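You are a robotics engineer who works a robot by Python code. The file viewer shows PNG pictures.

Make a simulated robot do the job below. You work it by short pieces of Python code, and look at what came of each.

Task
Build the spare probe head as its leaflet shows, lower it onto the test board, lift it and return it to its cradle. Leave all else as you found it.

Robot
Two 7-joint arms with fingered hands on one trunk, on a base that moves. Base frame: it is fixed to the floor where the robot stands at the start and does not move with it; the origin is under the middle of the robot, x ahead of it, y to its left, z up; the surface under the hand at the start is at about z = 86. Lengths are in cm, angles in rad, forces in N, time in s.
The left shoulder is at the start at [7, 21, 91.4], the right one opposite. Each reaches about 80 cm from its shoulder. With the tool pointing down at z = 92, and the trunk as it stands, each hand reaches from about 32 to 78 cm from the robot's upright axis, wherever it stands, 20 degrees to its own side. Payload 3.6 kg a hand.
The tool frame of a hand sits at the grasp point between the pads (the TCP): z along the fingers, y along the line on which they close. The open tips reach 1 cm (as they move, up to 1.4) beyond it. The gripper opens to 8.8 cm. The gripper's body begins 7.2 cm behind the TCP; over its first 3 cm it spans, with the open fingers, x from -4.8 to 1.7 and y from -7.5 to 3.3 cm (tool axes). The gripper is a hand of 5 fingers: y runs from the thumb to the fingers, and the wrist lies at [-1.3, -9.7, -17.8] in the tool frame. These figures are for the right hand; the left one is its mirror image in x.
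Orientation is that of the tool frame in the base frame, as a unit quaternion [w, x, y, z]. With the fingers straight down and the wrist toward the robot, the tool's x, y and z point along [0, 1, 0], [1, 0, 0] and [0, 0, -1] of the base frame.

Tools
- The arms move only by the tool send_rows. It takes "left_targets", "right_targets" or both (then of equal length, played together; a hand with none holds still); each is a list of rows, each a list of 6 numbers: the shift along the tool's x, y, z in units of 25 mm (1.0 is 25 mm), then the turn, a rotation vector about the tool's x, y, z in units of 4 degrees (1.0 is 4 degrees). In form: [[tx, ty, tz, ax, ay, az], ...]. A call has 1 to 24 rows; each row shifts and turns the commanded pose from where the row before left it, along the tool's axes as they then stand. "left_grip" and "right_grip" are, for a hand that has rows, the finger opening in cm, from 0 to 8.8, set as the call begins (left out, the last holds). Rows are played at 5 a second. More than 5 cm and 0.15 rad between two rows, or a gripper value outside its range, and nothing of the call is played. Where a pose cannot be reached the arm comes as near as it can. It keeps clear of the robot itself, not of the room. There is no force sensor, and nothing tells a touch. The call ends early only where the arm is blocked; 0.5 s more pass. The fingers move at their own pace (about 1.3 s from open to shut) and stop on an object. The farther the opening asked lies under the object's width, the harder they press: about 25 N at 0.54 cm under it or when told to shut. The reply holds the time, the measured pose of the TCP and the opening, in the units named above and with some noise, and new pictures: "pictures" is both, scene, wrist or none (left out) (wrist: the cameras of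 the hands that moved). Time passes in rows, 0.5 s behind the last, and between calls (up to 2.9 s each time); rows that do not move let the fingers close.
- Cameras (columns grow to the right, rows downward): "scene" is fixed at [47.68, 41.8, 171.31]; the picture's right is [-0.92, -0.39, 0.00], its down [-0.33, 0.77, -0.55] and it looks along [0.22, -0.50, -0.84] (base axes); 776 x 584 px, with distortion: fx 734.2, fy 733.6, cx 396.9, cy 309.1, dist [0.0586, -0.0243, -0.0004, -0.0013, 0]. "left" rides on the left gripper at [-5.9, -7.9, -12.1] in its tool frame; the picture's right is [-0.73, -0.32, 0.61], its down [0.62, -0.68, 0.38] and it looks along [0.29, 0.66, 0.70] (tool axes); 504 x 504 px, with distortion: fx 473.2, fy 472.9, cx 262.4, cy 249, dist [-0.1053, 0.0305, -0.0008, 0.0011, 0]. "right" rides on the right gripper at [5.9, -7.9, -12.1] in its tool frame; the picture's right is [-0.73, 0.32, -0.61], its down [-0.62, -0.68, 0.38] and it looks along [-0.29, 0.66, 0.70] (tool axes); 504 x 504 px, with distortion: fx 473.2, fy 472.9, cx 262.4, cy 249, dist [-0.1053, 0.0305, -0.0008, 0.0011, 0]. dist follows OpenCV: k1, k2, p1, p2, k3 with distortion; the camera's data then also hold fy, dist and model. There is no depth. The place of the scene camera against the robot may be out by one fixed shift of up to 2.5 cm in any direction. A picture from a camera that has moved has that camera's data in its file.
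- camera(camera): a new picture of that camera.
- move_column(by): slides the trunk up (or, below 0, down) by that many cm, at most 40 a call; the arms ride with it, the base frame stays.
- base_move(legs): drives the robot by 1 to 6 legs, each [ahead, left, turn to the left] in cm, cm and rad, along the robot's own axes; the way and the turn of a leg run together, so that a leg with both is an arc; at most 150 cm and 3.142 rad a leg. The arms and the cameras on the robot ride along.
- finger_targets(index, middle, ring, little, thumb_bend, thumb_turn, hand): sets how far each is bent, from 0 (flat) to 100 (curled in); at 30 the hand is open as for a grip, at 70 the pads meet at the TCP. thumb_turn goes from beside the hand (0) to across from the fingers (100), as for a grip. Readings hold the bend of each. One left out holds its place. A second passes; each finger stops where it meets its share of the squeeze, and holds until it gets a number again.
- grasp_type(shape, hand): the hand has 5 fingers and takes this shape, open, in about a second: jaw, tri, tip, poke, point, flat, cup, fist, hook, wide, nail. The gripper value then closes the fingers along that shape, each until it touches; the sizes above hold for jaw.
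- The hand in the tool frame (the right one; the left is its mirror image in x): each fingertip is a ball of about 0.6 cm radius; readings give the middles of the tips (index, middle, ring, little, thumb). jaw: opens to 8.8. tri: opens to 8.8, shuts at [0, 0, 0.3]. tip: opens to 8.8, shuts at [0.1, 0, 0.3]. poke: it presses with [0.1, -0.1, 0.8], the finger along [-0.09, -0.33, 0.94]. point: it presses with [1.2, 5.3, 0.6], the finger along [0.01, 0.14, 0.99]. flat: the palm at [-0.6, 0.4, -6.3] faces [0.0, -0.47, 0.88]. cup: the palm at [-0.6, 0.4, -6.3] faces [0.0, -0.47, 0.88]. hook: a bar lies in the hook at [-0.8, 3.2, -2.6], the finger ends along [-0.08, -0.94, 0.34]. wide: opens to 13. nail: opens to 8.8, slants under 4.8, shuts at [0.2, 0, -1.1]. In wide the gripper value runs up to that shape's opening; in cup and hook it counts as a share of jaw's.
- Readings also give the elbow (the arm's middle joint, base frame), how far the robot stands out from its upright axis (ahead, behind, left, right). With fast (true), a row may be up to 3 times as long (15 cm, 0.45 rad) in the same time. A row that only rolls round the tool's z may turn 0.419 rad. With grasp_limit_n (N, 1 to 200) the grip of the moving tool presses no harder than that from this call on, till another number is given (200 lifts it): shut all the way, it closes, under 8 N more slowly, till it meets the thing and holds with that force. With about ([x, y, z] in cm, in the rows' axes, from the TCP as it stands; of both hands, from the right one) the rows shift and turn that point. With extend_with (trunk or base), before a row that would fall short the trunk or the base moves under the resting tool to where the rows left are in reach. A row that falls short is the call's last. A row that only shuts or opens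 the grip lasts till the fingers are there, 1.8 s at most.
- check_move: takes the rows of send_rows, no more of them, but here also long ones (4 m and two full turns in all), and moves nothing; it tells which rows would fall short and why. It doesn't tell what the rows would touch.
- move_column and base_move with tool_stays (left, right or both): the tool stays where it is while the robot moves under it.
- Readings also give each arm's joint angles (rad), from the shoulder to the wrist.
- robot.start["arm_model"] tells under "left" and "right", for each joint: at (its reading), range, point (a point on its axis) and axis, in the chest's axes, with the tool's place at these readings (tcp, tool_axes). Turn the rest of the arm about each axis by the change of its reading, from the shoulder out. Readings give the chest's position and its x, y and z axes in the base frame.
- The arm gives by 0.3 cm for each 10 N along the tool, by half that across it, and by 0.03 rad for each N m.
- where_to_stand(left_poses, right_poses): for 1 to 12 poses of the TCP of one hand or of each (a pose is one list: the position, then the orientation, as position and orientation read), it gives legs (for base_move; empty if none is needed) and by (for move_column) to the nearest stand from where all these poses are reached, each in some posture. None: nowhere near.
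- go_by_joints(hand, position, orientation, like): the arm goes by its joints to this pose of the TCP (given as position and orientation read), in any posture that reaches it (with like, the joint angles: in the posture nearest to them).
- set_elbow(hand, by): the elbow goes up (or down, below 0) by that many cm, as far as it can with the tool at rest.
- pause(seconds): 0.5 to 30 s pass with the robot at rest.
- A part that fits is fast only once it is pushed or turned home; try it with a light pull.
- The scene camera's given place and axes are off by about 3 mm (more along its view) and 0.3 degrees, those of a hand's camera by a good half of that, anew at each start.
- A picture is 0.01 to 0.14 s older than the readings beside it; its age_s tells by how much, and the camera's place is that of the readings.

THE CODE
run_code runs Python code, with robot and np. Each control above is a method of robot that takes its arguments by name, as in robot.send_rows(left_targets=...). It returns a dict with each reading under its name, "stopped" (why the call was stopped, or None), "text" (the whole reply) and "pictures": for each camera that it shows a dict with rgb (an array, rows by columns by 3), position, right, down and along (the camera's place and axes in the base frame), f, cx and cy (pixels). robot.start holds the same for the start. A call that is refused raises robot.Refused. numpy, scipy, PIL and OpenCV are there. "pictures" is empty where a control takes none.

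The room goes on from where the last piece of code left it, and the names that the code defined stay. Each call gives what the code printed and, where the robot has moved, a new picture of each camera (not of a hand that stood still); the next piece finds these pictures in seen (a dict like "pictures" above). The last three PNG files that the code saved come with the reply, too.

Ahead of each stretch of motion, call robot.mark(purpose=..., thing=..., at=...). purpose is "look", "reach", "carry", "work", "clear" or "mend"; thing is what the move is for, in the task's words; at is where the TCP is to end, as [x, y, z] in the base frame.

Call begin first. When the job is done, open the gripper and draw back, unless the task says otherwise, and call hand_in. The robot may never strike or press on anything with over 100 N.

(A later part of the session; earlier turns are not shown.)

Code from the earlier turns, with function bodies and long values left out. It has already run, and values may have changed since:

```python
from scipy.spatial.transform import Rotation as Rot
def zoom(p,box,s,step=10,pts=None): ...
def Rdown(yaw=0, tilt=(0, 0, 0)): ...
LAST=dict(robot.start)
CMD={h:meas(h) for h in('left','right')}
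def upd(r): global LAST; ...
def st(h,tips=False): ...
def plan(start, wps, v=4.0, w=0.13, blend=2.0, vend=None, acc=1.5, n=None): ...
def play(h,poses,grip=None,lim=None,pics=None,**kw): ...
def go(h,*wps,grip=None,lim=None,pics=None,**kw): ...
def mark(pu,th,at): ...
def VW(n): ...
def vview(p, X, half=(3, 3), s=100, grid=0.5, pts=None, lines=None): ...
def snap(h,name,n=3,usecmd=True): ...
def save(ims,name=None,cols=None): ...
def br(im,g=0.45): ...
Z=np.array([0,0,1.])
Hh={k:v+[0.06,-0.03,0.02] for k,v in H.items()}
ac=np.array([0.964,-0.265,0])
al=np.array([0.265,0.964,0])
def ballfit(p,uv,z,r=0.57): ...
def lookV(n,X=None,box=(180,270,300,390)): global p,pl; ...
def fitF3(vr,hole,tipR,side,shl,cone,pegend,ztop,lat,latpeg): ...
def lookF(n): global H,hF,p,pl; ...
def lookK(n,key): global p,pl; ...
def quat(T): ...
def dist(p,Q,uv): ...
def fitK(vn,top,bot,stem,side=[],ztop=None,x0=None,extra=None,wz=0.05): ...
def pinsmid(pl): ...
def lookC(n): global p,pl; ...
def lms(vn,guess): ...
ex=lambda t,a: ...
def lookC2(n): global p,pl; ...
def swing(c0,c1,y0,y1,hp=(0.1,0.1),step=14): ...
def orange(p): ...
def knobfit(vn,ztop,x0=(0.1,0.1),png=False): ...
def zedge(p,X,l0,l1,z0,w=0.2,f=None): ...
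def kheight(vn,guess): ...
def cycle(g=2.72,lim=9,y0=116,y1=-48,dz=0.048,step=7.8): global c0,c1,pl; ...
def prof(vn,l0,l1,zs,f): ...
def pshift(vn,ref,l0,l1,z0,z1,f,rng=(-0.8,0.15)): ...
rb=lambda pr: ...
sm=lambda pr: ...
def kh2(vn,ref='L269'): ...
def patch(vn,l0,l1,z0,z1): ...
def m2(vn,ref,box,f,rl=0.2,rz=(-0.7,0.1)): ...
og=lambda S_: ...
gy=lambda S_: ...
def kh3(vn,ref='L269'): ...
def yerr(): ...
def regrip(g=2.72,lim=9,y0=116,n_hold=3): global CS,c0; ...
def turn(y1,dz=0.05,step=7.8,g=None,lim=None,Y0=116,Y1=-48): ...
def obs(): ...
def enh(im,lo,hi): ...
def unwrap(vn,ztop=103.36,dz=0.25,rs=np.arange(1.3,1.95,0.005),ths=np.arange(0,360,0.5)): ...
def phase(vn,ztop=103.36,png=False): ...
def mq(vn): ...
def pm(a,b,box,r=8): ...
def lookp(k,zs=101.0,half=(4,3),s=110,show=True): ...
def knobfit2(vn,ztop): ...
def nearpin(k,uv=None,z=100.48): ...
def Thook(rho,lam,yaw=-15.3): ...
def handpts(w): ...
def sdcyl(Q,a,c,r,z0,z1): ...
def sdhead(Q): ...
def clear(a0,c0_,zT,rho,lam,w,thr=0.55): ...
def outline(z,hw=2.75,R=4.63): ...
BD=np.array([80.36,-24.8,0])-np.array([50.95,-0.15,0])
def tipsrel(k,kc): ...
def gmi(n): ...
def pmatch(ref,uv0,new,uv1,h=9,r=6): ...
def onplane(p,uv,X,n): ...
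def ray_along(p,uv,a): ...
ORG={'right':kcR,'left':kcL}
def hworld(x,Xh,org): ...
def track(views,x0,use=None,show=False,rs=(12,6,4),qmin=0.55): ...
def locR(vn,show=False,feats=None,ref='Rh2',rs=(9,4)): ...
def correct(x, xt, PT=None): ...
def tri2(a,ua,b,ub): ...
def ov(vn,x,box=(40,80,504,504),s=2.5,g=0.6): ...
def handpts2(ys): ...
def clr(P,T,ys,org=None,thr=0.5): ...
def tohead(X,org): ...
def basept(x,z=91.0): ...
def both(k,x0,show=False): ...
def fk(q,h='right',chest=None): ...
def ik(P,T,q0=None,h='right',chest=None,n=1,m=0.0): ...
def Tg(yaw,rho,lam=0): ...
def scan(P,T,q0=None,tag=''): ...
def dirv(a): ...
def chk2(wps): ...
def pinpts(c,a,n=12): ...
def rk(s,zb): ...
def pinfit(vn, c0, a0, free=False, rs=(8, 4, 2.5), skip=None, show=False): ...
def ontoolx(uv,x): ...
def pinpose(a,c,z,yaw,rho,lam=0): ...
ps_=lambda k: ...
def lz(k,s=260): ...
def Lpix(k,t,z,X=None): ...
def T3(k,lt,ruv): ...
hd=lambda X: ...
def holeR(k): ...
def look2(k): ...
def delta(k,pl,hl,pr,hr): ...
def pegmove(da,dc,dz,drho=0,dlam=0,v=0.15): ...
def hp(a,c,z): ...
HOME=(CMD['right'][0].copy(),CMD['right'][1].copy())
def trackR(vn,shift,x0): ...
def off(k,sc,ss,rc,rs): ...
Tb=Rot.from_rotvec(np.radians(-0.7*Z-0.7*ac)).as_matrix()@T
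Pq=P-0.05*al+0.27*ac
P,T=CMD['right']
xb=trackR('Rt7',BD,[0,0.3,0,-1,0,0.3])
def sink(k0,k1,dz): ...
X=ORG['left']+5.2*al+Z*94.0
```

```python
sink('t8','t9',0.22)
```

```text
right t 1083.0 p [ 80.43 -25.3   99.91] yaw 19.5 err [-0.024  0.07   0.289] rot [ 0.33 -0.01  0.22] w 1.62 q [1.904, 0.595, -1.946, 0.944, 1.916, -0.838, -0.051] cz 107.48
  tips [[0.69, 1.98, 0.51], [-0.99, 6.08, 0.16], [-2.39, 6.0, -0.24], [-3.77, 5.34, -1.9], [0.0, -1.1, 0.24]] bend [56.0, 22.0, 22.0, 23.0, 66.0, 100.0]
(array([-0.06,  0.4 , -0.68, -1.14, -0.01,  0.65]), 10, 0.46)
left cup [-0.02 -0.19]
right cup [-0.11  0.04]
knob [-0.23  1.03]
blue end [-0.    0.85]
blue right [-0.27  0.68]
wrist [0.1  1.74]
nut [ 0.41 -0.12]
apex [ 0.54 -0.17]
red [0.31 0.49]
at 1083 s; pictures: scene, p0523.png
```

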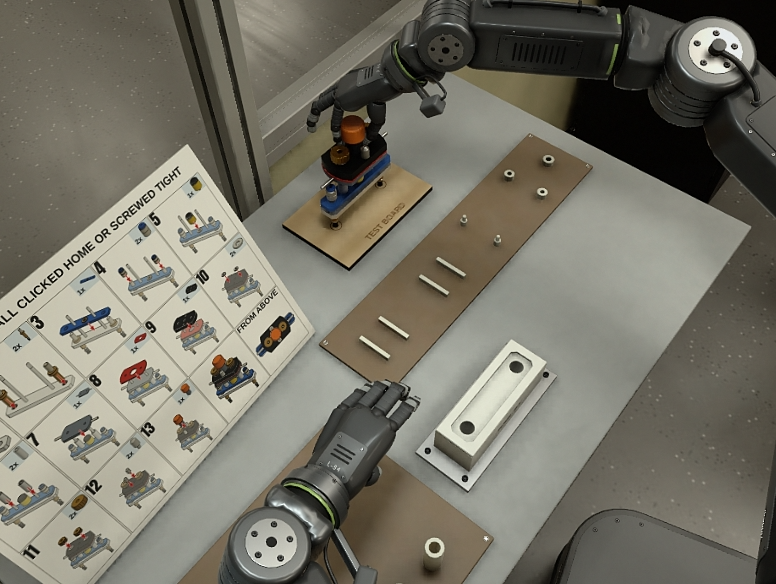

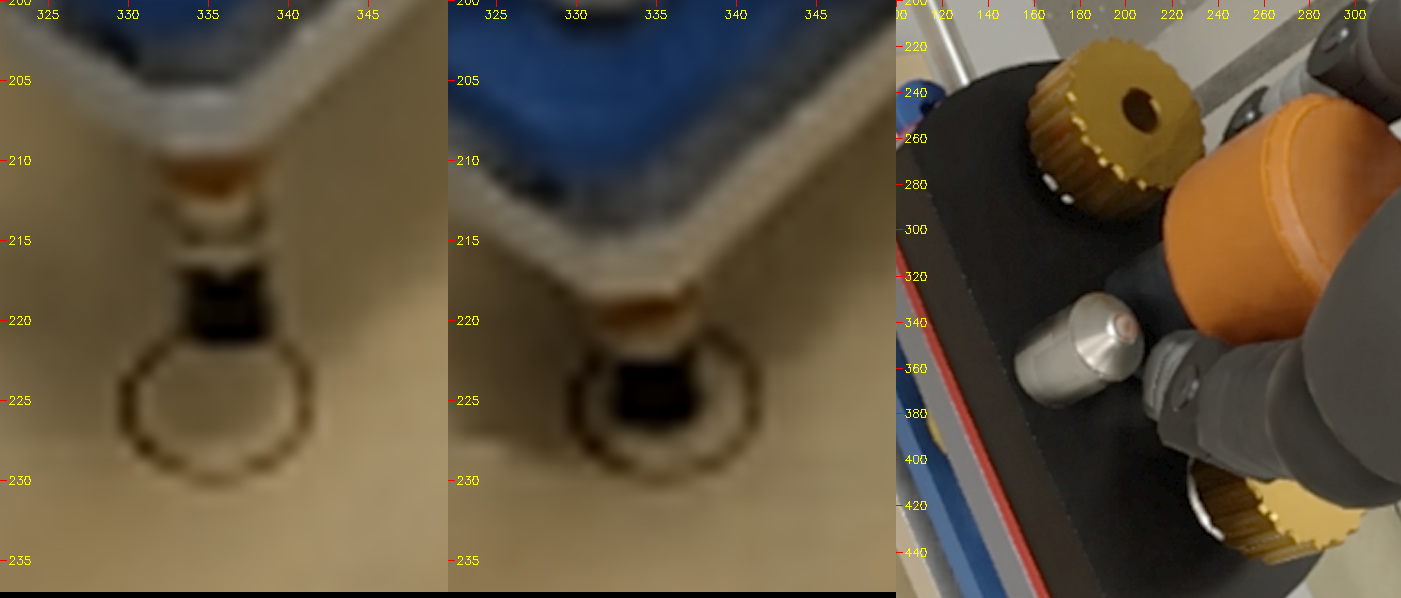

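```python
P,T=CMD['right']; PU=P+Z*3.2
mark('carry','probe head',PU)
play('right',[(P,T)]*4+plan((P,T),[(P+Z*1.3,T)],v=0.3,vend=5)+plan((P+Z*1.3,T),[(PU,T)],v=0.6))
snap('right','Rt10',10); snap('scene','St10',12); st('right',True)
xb=trackR('Rt10',BD,[0,0.35,PU[2]-100.7,-1,0.3,0.5]); print(xb)
for nm,uv,hh in (('nut',(205,249),12),('apex',(196,344),9),('red',(84,277),7)): print(nm,(pmatch('Rt5',uv,'Rt10',uv,hh,12)[0]-uv).round(2))
save([zoom(VW('St5'),(310,90,400,237),6,20),zoom(VW('St10'),(310,85,400,232),6,20),br(zoom(VW('Rt10'),(0,200,320,504),2.6,20),0.6)])
```

```text
right t 1085.9 p [ 80.55 -25.36 102.81] yaw 19.4 err [ 0.096  0.01  -0.011] rot [0.3  0.15 0.22] w 1.63 q [1.937, 0.579, -1.911, 0.901, 1.923, -0.908, -0.073] cz 107.64
  tips [[0.69, 1.98, 0.51], [-0.99, 6.08, 0.16], [-2.39, 6.0, -0.24], [-3.77, 5.34, -1.9], [0.0, -1.1, 0.24]] bend [55.0, 22.0, 22.0, 23.0, 66.0, 100.0]
(array([-0.08,  0.45,  2.19, -1.37,  0.52,  0.78]), 10, 0.42)
nut [ 0.42 -1.23]
apex [ 0.83 -0.82]
red [ 0.42 -0.38]
at 1086 s; pictures: scene, right, p0524.png
```

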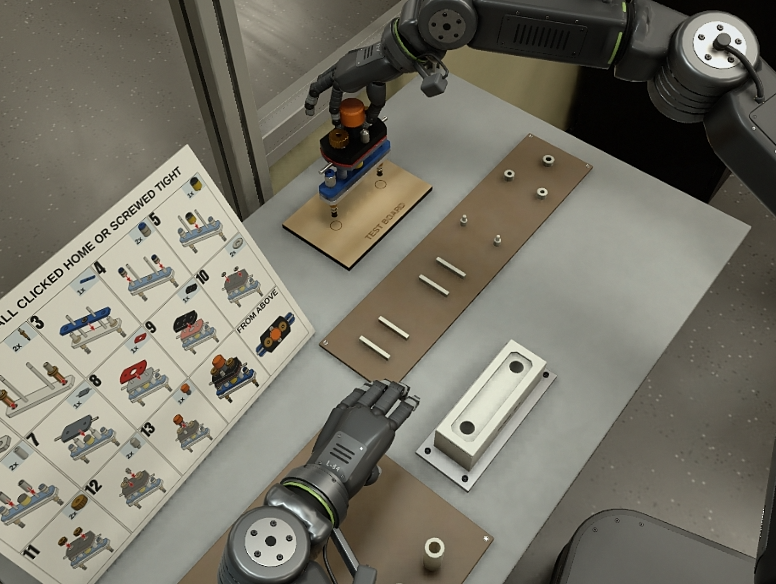

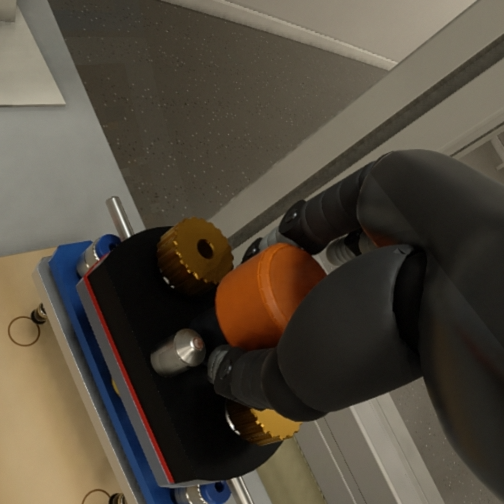

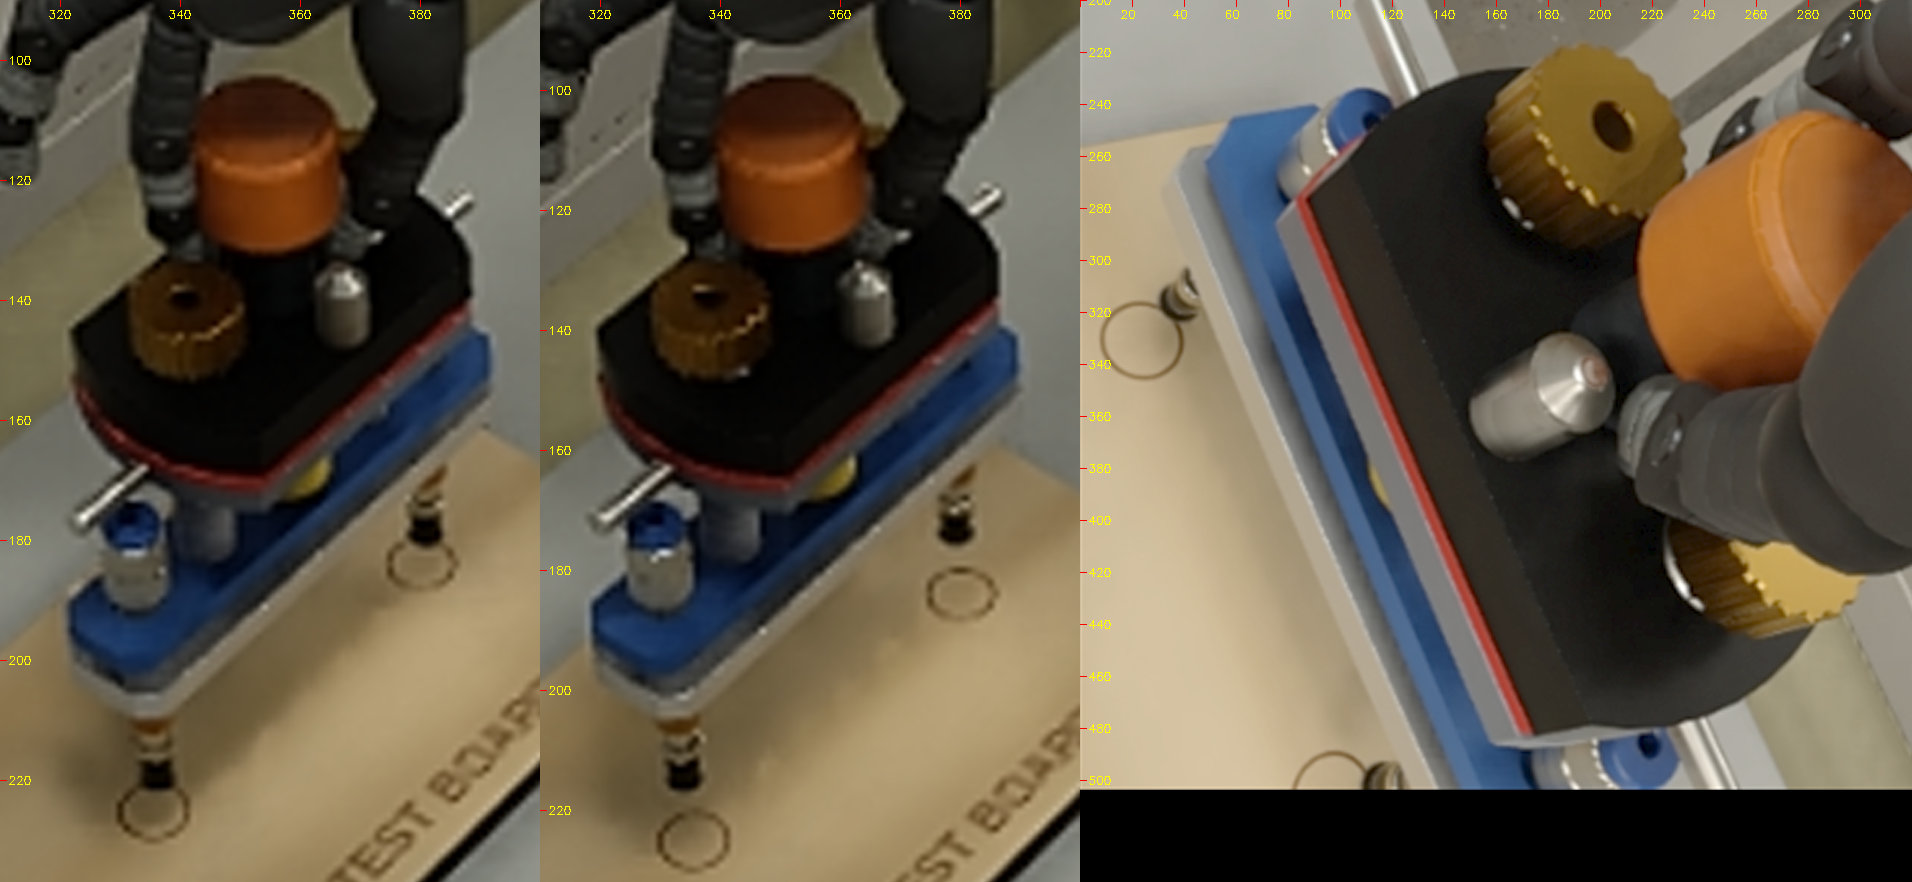

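```python
P,T=CMD['right']
Tr=Rot.from_rotvec(np.radians(-0.6*Z)).as_matrix()@T
PH=HOME[0]-0.12*al+0.15*ac+Z*0.1
mark('carry','probe head',PH)
go('right',(np.r_[P[:2],HOME[0][2]+2.4]-BD*0.02,T),(PH+Z*2.3+BD*0.03,Tr),(PH,Tr),v=2.5,acc=0.35,blend=1.6)
x=both('t11',[0,0,5.1,-1,0.3,0.3])
print('tips',basept(x,87.05))
save([br(zoom(VW('Lt11'),(400,220,504,360),6,20),0.7),br(zoom(VW('Lt4'),(400,220,504,360),6,20),0.7),br(zoom(VW('Rt11'),(0,280,160,504),3.75,20),0.6)])
```

```text
right t 1092.7 p [ 50.75  -0.44 105.76] yaw 18.6 err [-0.109  0.125  0.019] rot [ 0.21 -0.03 -0.01] w 1.65 q [2.55, 0.457, -2.007, 2.173, 1.562, -0.974, 1.417] cz 107.53
  tips [[0.69, 1.98, 0.51], [-0.99, 6.08, 0.16], [-2.39, 6.0, -0.24], [-3.77, 5.34, -1.9], [0.0, -1.1, 0.24]] bend [55.0, 22.0, 22.0, 23.0, 66.0, 100.0]
(array([ 0.09,  0.12,  5.15, -1.76,  1.55,  0.51]), 7, 0.98) (array([ 0.11,  0.1 ,  5.07, -1.81,  1.09,  0.28]), 10, 0.44)
(array([ 0.1 ,  0.07,  5.13, -1.7 ,  1.13,  0.24]), 16, 0.97) [[0.2, -0.11, 5.25], [0.21, -0.07, 5.01]]
tips [[0.28, -0.23, 5.25], [0.29, -0.18, 5.02]]
at 1093 s; pictures: scene, right, p0525.png
```

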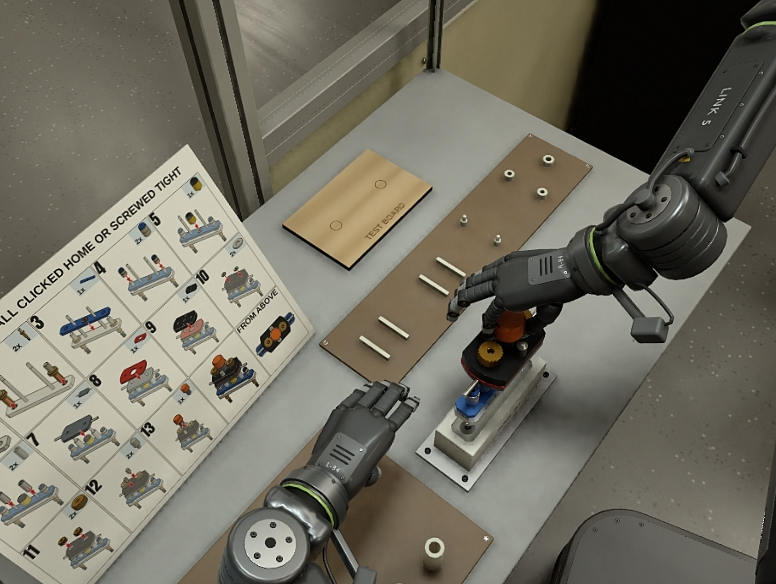

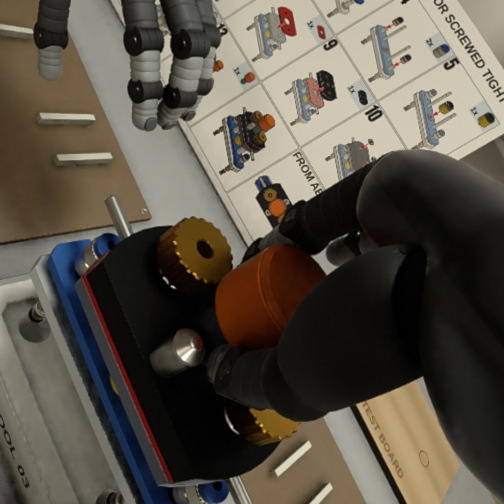

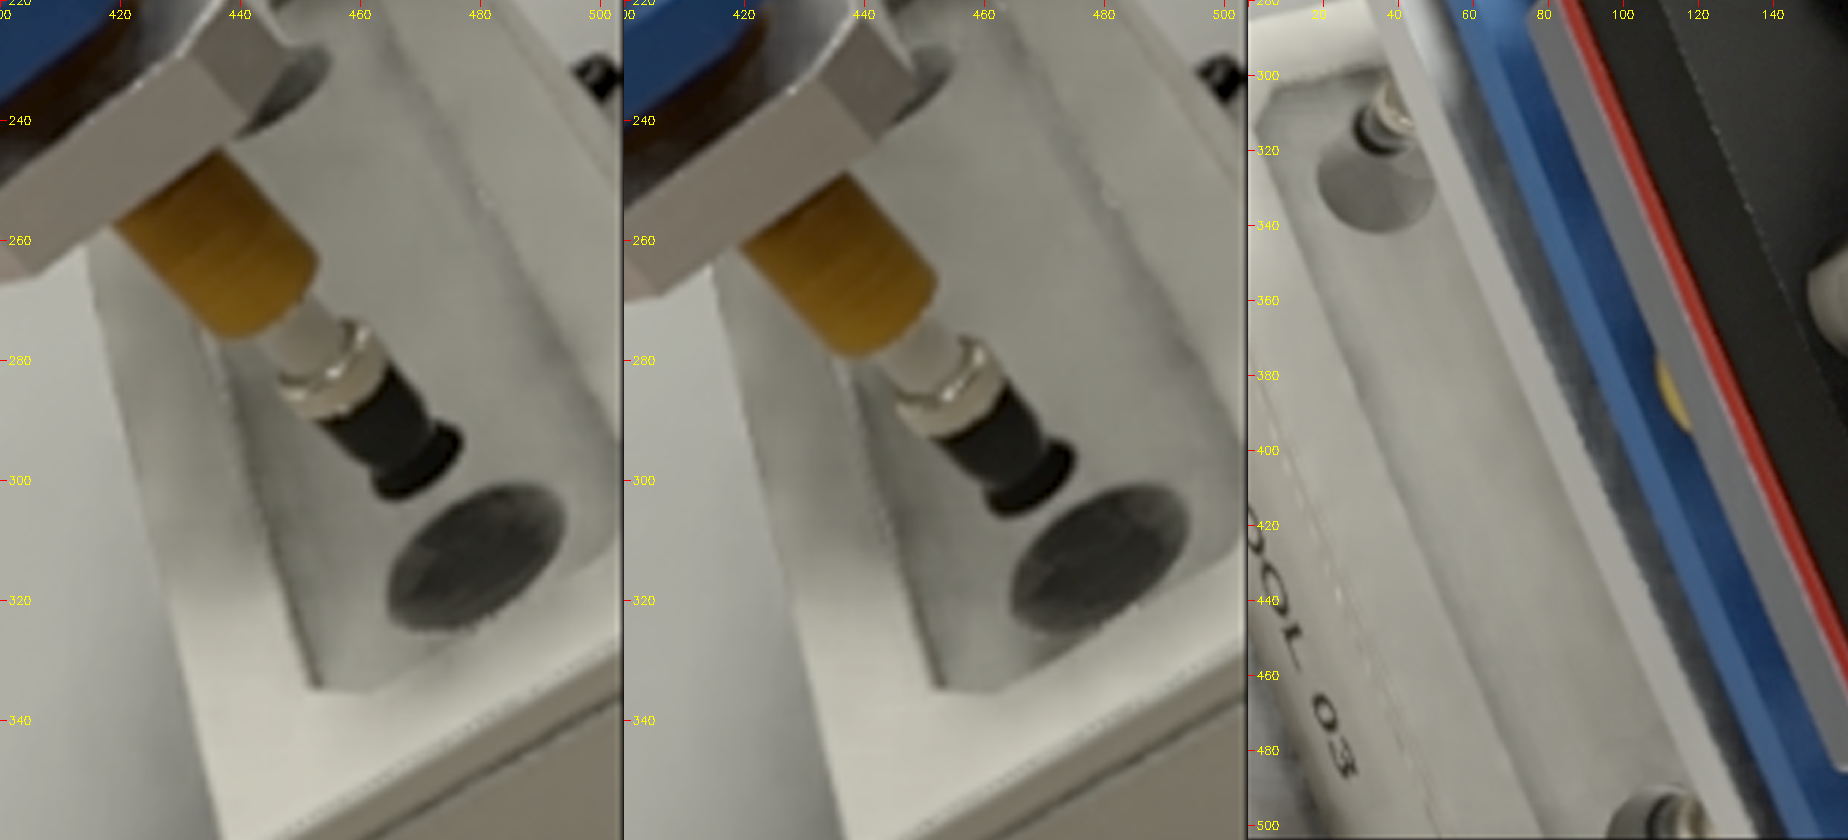

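```python
Pa,Ta=correct(x,[0,0,4.3,0,0,0]); print(hd(Pa)-hd(CMD['right'][0]))
mark('carry','probe head',Pa)
go('right',(Pa,Ta),v=0.25,w=0.01)
x=both('t12',[0,0,4.3,-0.5,0.3,0.1])
print('tips',basept(x,87.05))
save([br(zoom(VW('Lt12'),(400,220,504,360),6,20),0.7),br(zoom(VW('Rt12'),(0,280,160,504),3.75,20),0.6)])
```

```text
[-0.02 -0.2  -0.82]
right t 1094.0 p [ 50.63  -0.47 104.92] yaw 18.4 err [-0.034  0.059  0.003] rot [ 0.3   0.25 -0.17] w 1.65 q [2.552, 0.433, -2.018, 2.197, 1.513, -0.986, 1.471] cz 107.53
  tips [[0.69, 1.98, 0.51], [-0.99, 6.08, 0.16], [-2.39, 6.0, -0.24], [-3.77, 5.34, -1.9], [0.0, -1.1, 0.24]] bend [55.0, 22.0, 22.0, 23.0, 66.0, 100.0]
(array([-0.06,  0.02,  4.28, -1.  , -0.02, -0.11]), 9, 0.66) (array([ 0.05,  0.01,  4.26, -0.7 ,  0.66, -0.03]), 10, 0.51)
(array([ 0.04,  0.  ,  4.27, -0.91,  0.55, -0.04]), 19, 0.78) [[0.09, -0.08, 4.33], [0.09, -0.09, 4.21]]
tips [[0.13, -0.14, 4.33], [0.13, -0.15, 4.21]]
at 1094 s; pictures: scene, right, p0526.png
```

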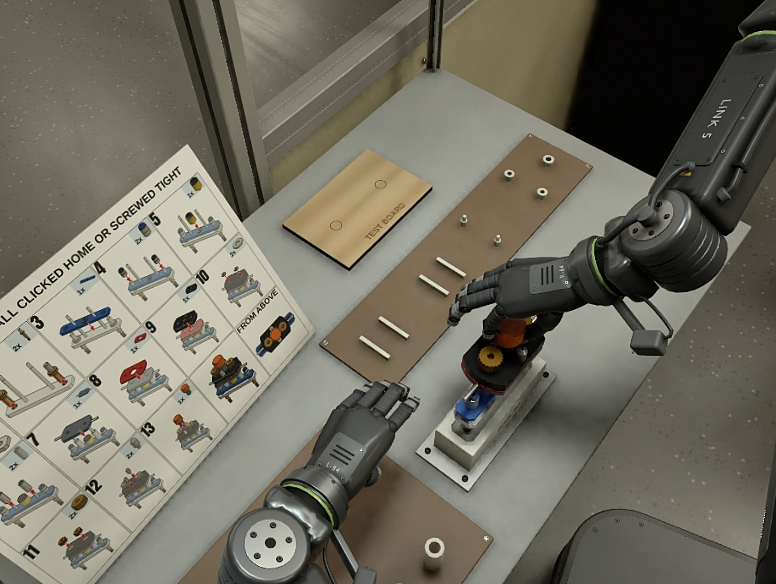

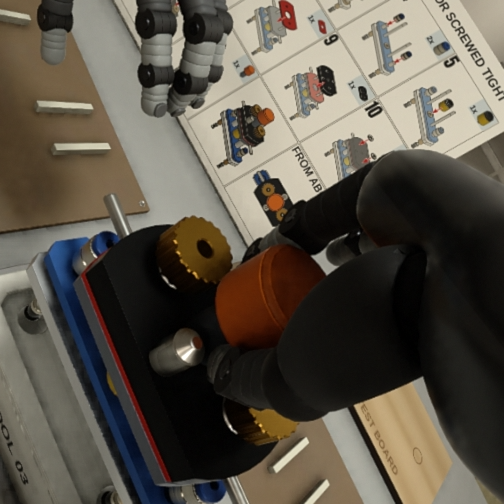

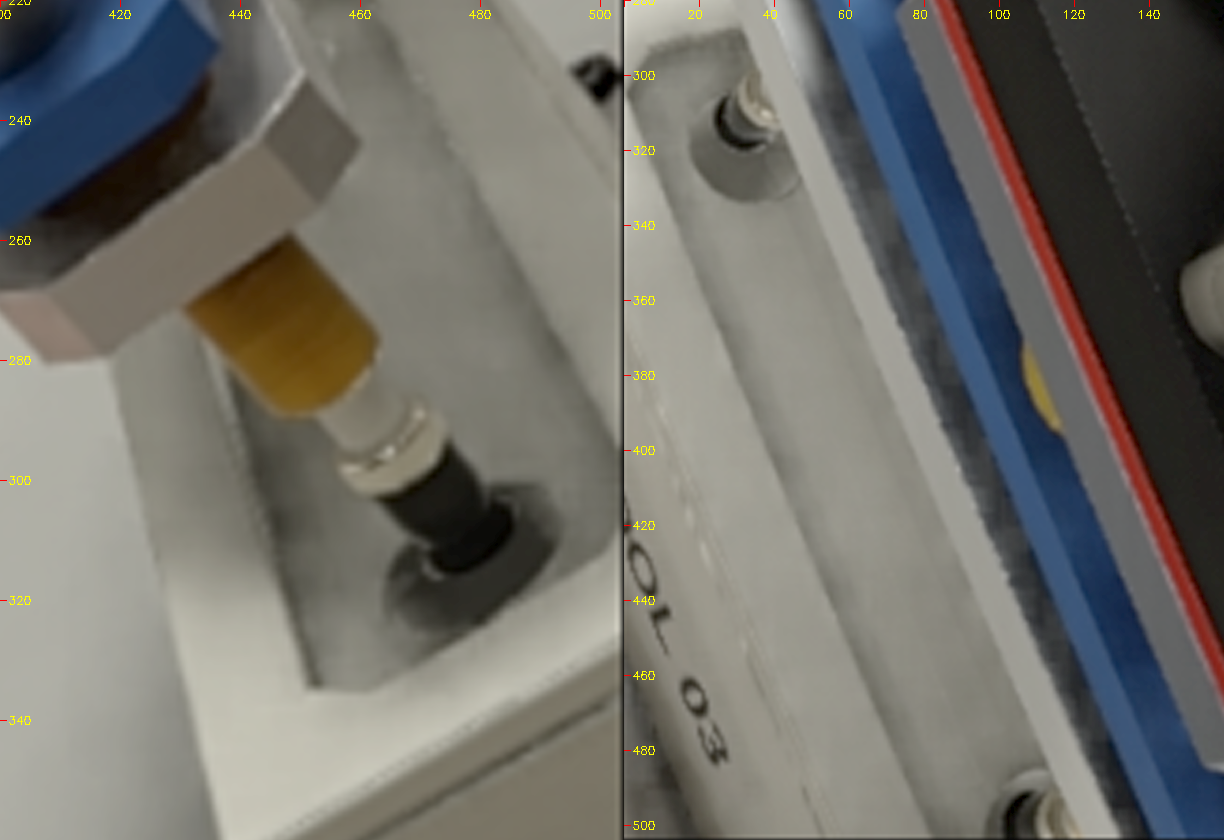

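```python
P,T=CMD['right']; P1=P-0.1*al+0.09*ac
mark('carry','probe head',P1-Z*3.35)
go('right',(P1-Z*0.3,T),(P1-Z*3.35,T),v=0.5,blend=0.15)
x=both('t13',[0,0,0.9,-0.9,0.5,0],show=True)
```

```text
right t 1096.1 p [ 50.81  -0.61 101.39] yaw 18.4 err [ 0.085  0.039 -0.177] rot [ 0.3   0.25 -0.17] w 1.65 q [2.51, 0.407, -2.073, 2.246, 1.388, -0.953, 1.587] cz 107.26
  tips [[0.69, 1.98, 0.51], [-0.99, 6.08, 0.16], [-2.39, 6.0, -0.24], [-3.77, 5.34, -1.9], [0.0, -1.1, 0.24]] bend [55.0, 22.0, 22.0, 23.0, 66.0, 100.0]
(array([-0.  ,  0.13,  0.9 , -0.95,  0.78,  0.21]), 11, 0.34) (array([-0.01,  0.1 ,  0.79, -1.12,  0.95, -0.04]), 10, 0.51)
(array([-0.02,  0.08,  0.85, -1.  ,  0.97, -0.17]), 20, 0.78) [[0.07, 0.0, 0.95], [0.08, -0.03, 0.75]]
at 1097 s; pictures: scene, right, p0527.png
```

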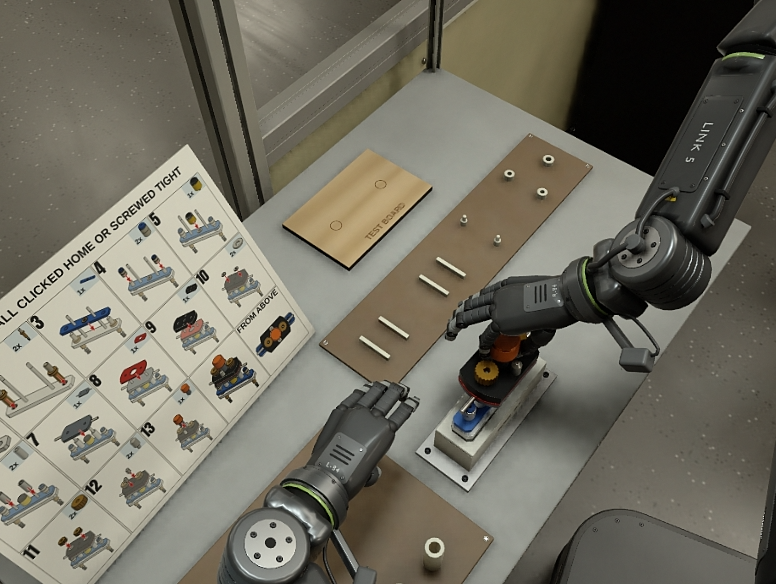

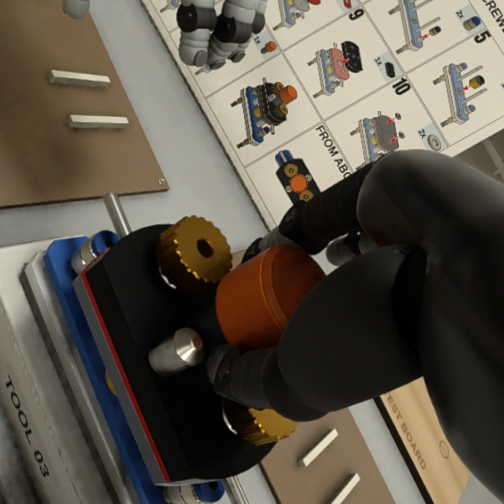

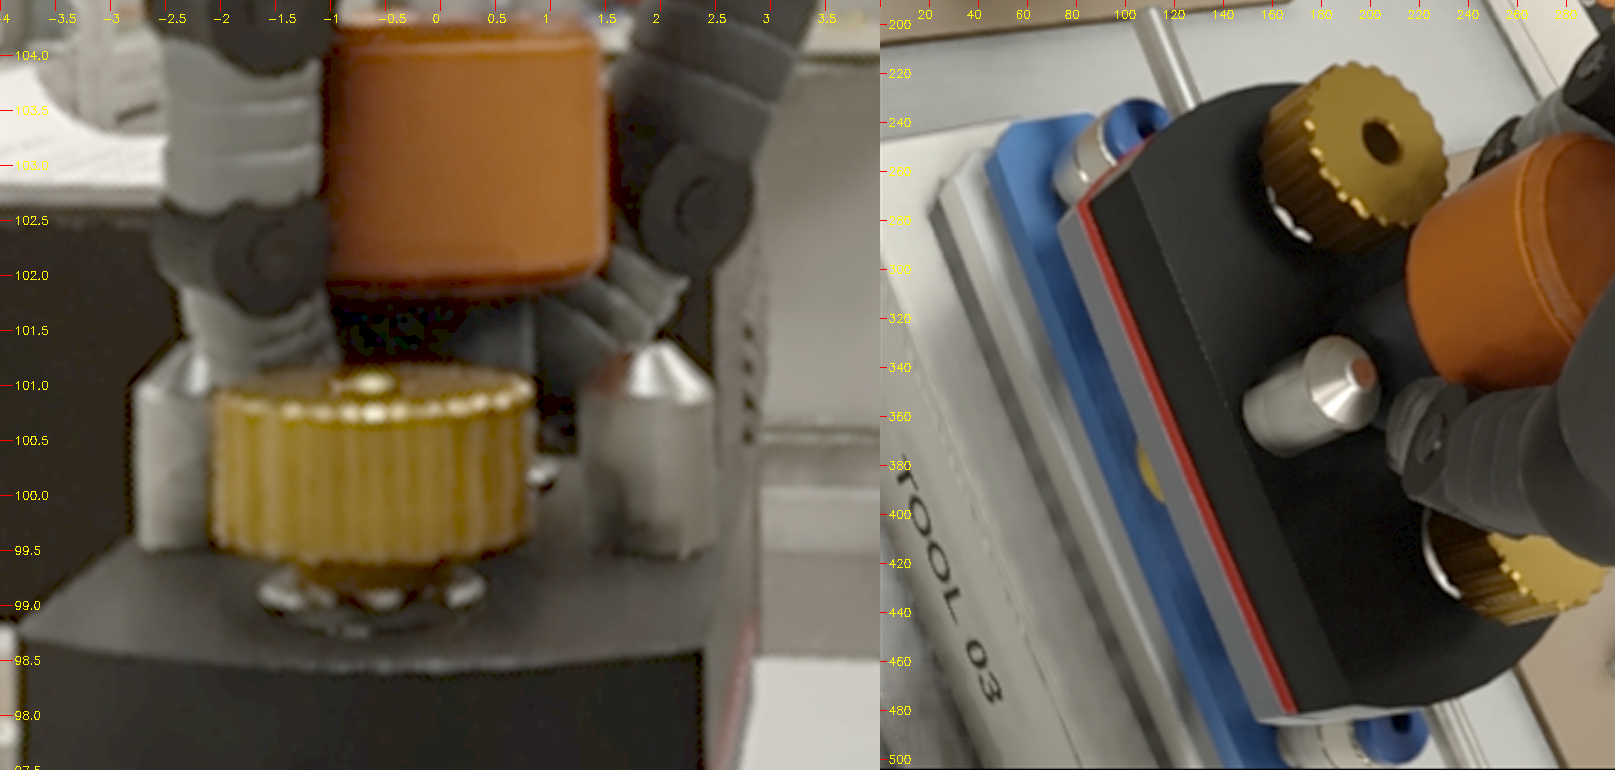

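```python
P,T=CMD['right']; P1=P-0.08*al
mark('carry','probe head',P1-Z*0.85)
go('right',(P1-Z*0.1,T),(P1-Z*0.85,T),v=0.18,blend=0.05)
x=both('t14',[0,0,0.1,-0.9,0.7,0],show=True)
```

```text
right t 1098.1 p [ 50.69  -0.76 100.7 ] yaw 18.4 err [-0.014 -0.034 -0.017] rot [ 0.46  0.27 -0.16] w 1.66 q [2.496, 0.407, -2.082, 2.265, 1.351, -0.953, 1.618] cz 107.27
  tips [[0.69, 1.98, 0.51], [-0.99, 6.08, 0.16], [-2.39, 6.0, -0.24], [-3.77, 5.34, -1.9], [0.0, -1.1, 0.24]] bend [55.0, 22.0, 22.0, 23.0, 66.0, 100.0]
(array([-0.15,  0.05,  0.03, -0.74,  0.85, -0.1 ]), 12, 0.32) (array([-0.17,  0.07,  0.04, -0.4 ,  0.26, -0.18]), 10, 0.56)
(array([-0.17,  0.06,  0.05, -0.58,  0.42, -0.05]), 22, 0.32) [[-0.13, 0.01, 0.09], [-0.13, -0.0, 0.01]]
at 1098 s; pictures: scene, right, p0528.png
```

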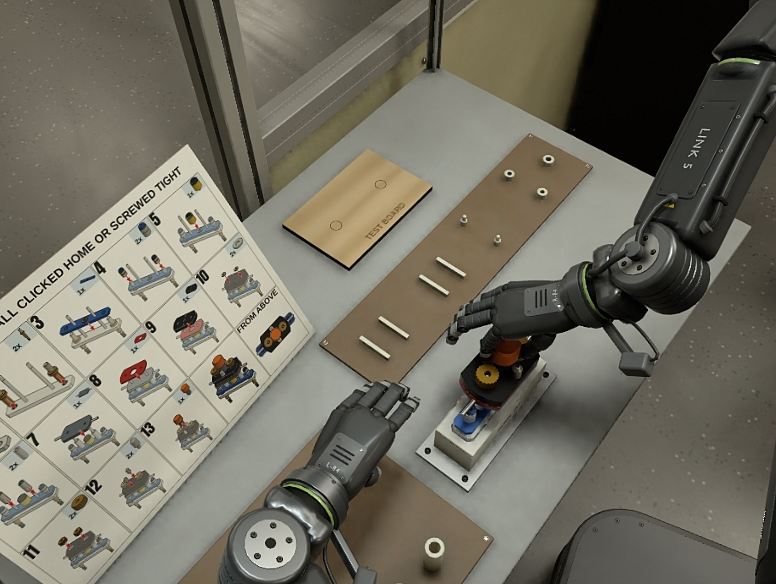

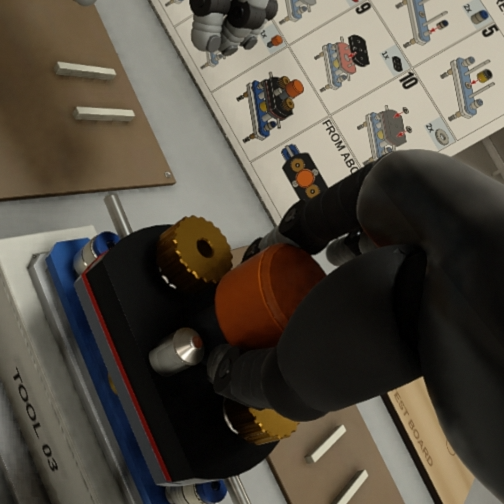

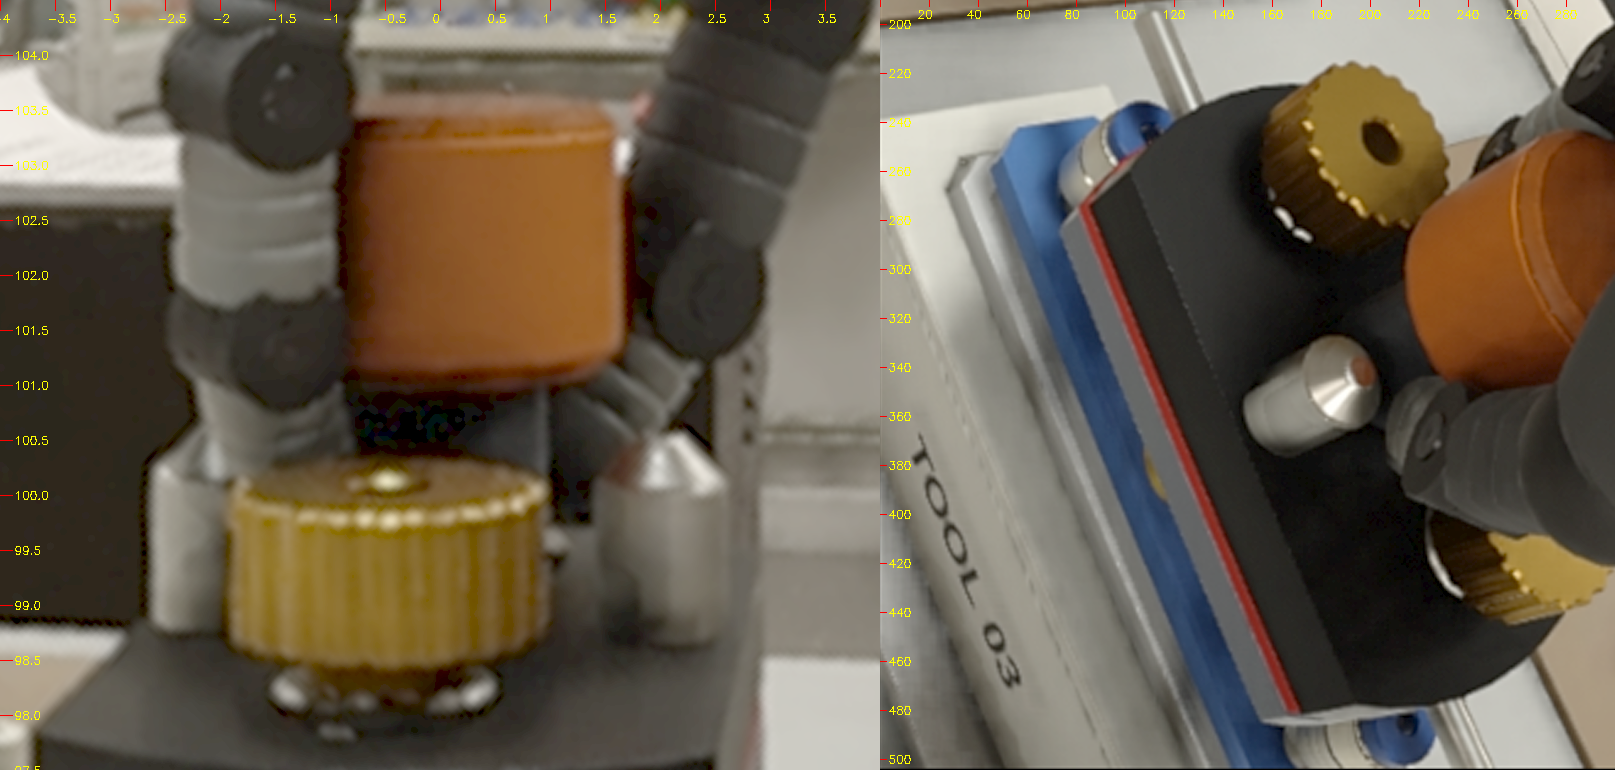

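```python
P,T=CMD['right']; P1=P+0.12*al-0.03*ac-0.2*Z
mark('carry','probe head',P1)
go('right',(P1,T),v=0.12)
x=both('t15',[0,0,0,-0.3,0.2,0])
mark('clear','probe head',P1)
upd(robot.finger_targets(hand='right',index=42,thumb_bend=42,thumb_turn=100))
x=both('t16',[0,0,0,0,0,0],show=True)
```

```text
right t 1098.9 p [ 50.62  -0.55 100.62] yaw 18.4 err [-0.086  0.053  0.103] rot [ 0.46  0.27 -0.16] w 1.63 q [2.492, 0.401, -2.08, 2.264, 1.349, -0.955, 1.623] cz 107.4
  tips [[0.69, 1.98, 0.51], [-0.99, 6.08, 0.16], [-2.39, 6.0, -0.24], [-3.77, 5.34, -1.9], [0.0, -1.1, 0.24]] bend [55.0, 22.0, 22.0, 23.0, 66.0, 100.0]
(array([-0.08, -0.02, -0.02, -0.3 ,  0.29, -0.18]), 12, 0.16) (array([-0.11,  0.05, -0.05, -0.2 , -0.17, -0.35]), 10, 0.52)
(array([-0.12, -0.  ,  0.01, -0.24, -0.16, -0.16]), 22, 0.54) [[-0.14, -0.01, -0.01], [-0.13, -0.04, 0.03]]
right t 1100.1 p [ 50.68  -0.61 100.46] yaw 18.4 err [-0.026 -0.007 -0.057] rot [ 0.56  0.21 -0.16] w 5.94 q [2.489, 0.401, -2.082, 2.265, 1.34, -0.953, 1.628] cz 107.4
  tips [[0.51, 3.72, 0.37], [-0.99, 6.08, 0.16], [-2.39, 6.0, -0.24], [-3.77, 5.34, -1.9], [0.02, -3.8, 0.2]] bend [42.0, 22.0, 22.0, 23.0, 37.0, 98.0]
(array([-0.07, -0.03, -0.  , -0.04,  0.01, -0.13]), 12, 0.14) (array([-0.09,  0.05, -0.07,  0.06, -0.2 , -0.36]), 9, 0.44)
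(array([-0.1 , -0.02,  0.01, -0.06, -0.25, -0.23]), 21, 0.54) [[-0.13, -0.0, -0.02], [-0.12, -0.05, 0.04]]
at 1100 s; pictures: scene, right, p0529.png
```

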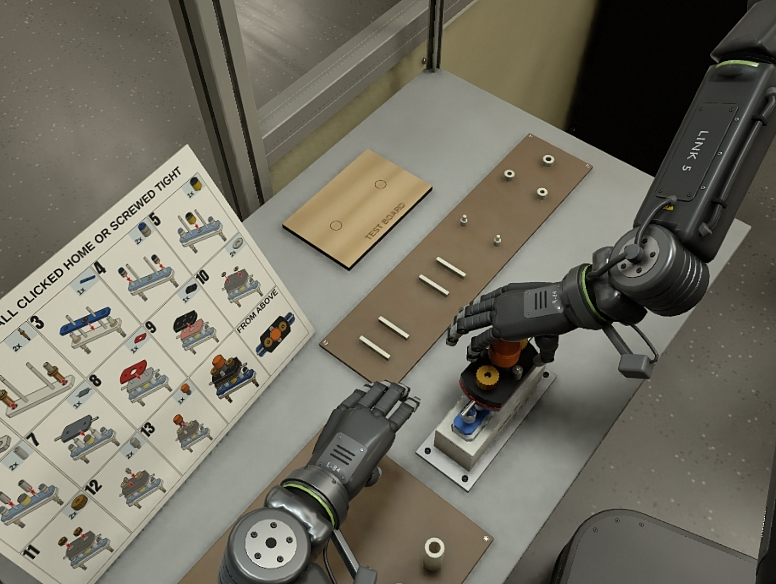

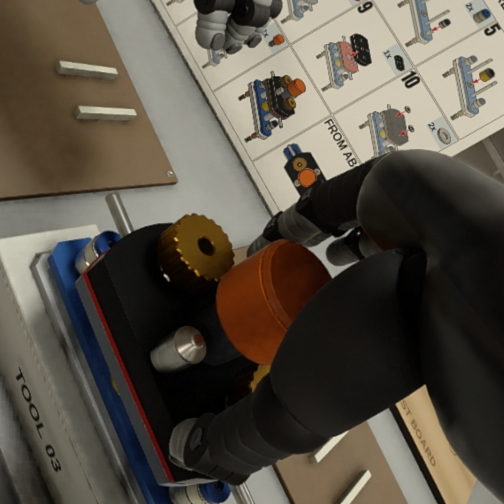

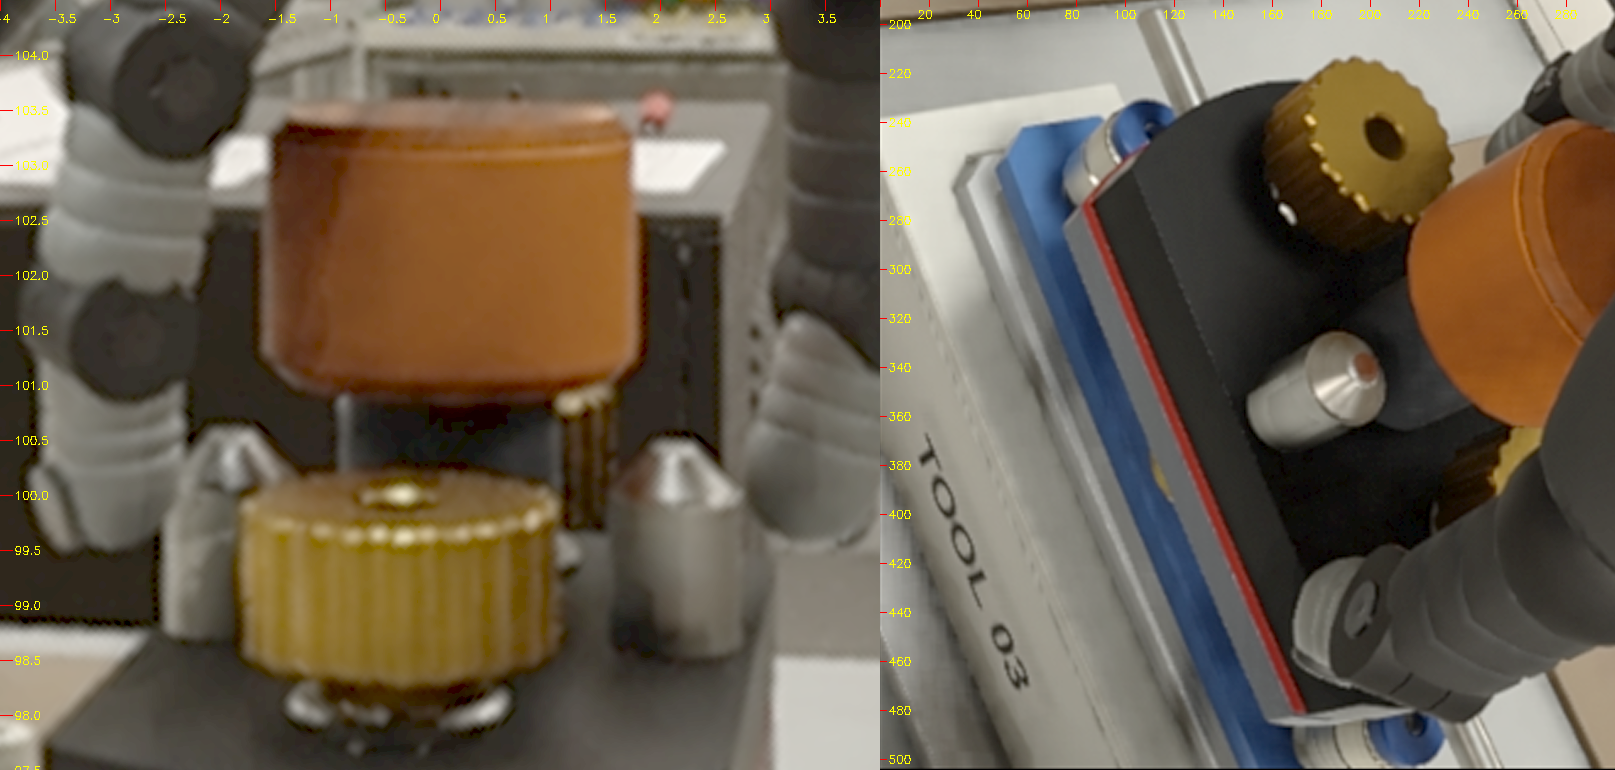

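```python
P,T=CMD['right']; PE=np.array([45.,-13.,108.]); TE=Rdown(20,(-12,0,0))
chk2([(P+Z*6.5,T),(PE,TE)])
mark('clear','probe head',PE)
go('right',(P+Z*7,T),(PE,TE),v=3.5,blend=1.8,grip=8.8)
im=lookp('t17',zs=100.2,half=(3.4,2.2),s=140,show=False); snap('scene','St17',10)
print(track(['Lt17'],[0]*6))
Xv=Hh['kC'].copy(); Xv[2]=100.2
save([im,br(vview(VW('Lp0'),Xv,(3.4,2.2),140,0.5),0.45)])
save([br(zoom(VW('Lt17'),(280,60,504,380),3.2,20),0.7),zoom(VW('St17'),(410,310,570,500),5.4,20)])
print(CMD['left'][0],LAST['left_elbow'])
```

```text
every row is in reach

right t 1102.5 p [ 45.07 -13.01 107.97] yaw 20.1 err [ 0.07 -0.01 -0.03] rot [ 0.03 -0.03  0.06] w 8.69 q [2.642, 1.075, -1.927, 2.517, 1.567, -1.136, 1.18] cz 107.49
  tips [[0.53, 4.9, 0.24], [-0.86, 4.99, 0.28], [-2.26, 5.05, 0.02], [-3.54, 4.64, -1.57], [0.0, -4.97, 0.14]] bend [30.0, 30.0, 30.0, 31.0, 31.0, 97.0]
(array([ 0.02, -0.03,  0.03,  0.16, -0.18,  0.04]), 12, 0.1)
[ 58.47  13.19 100.17] [35.81, 43.72, 108.58]
at 1103 s; pictures: scene, right, p0530.png, p0531.png
```

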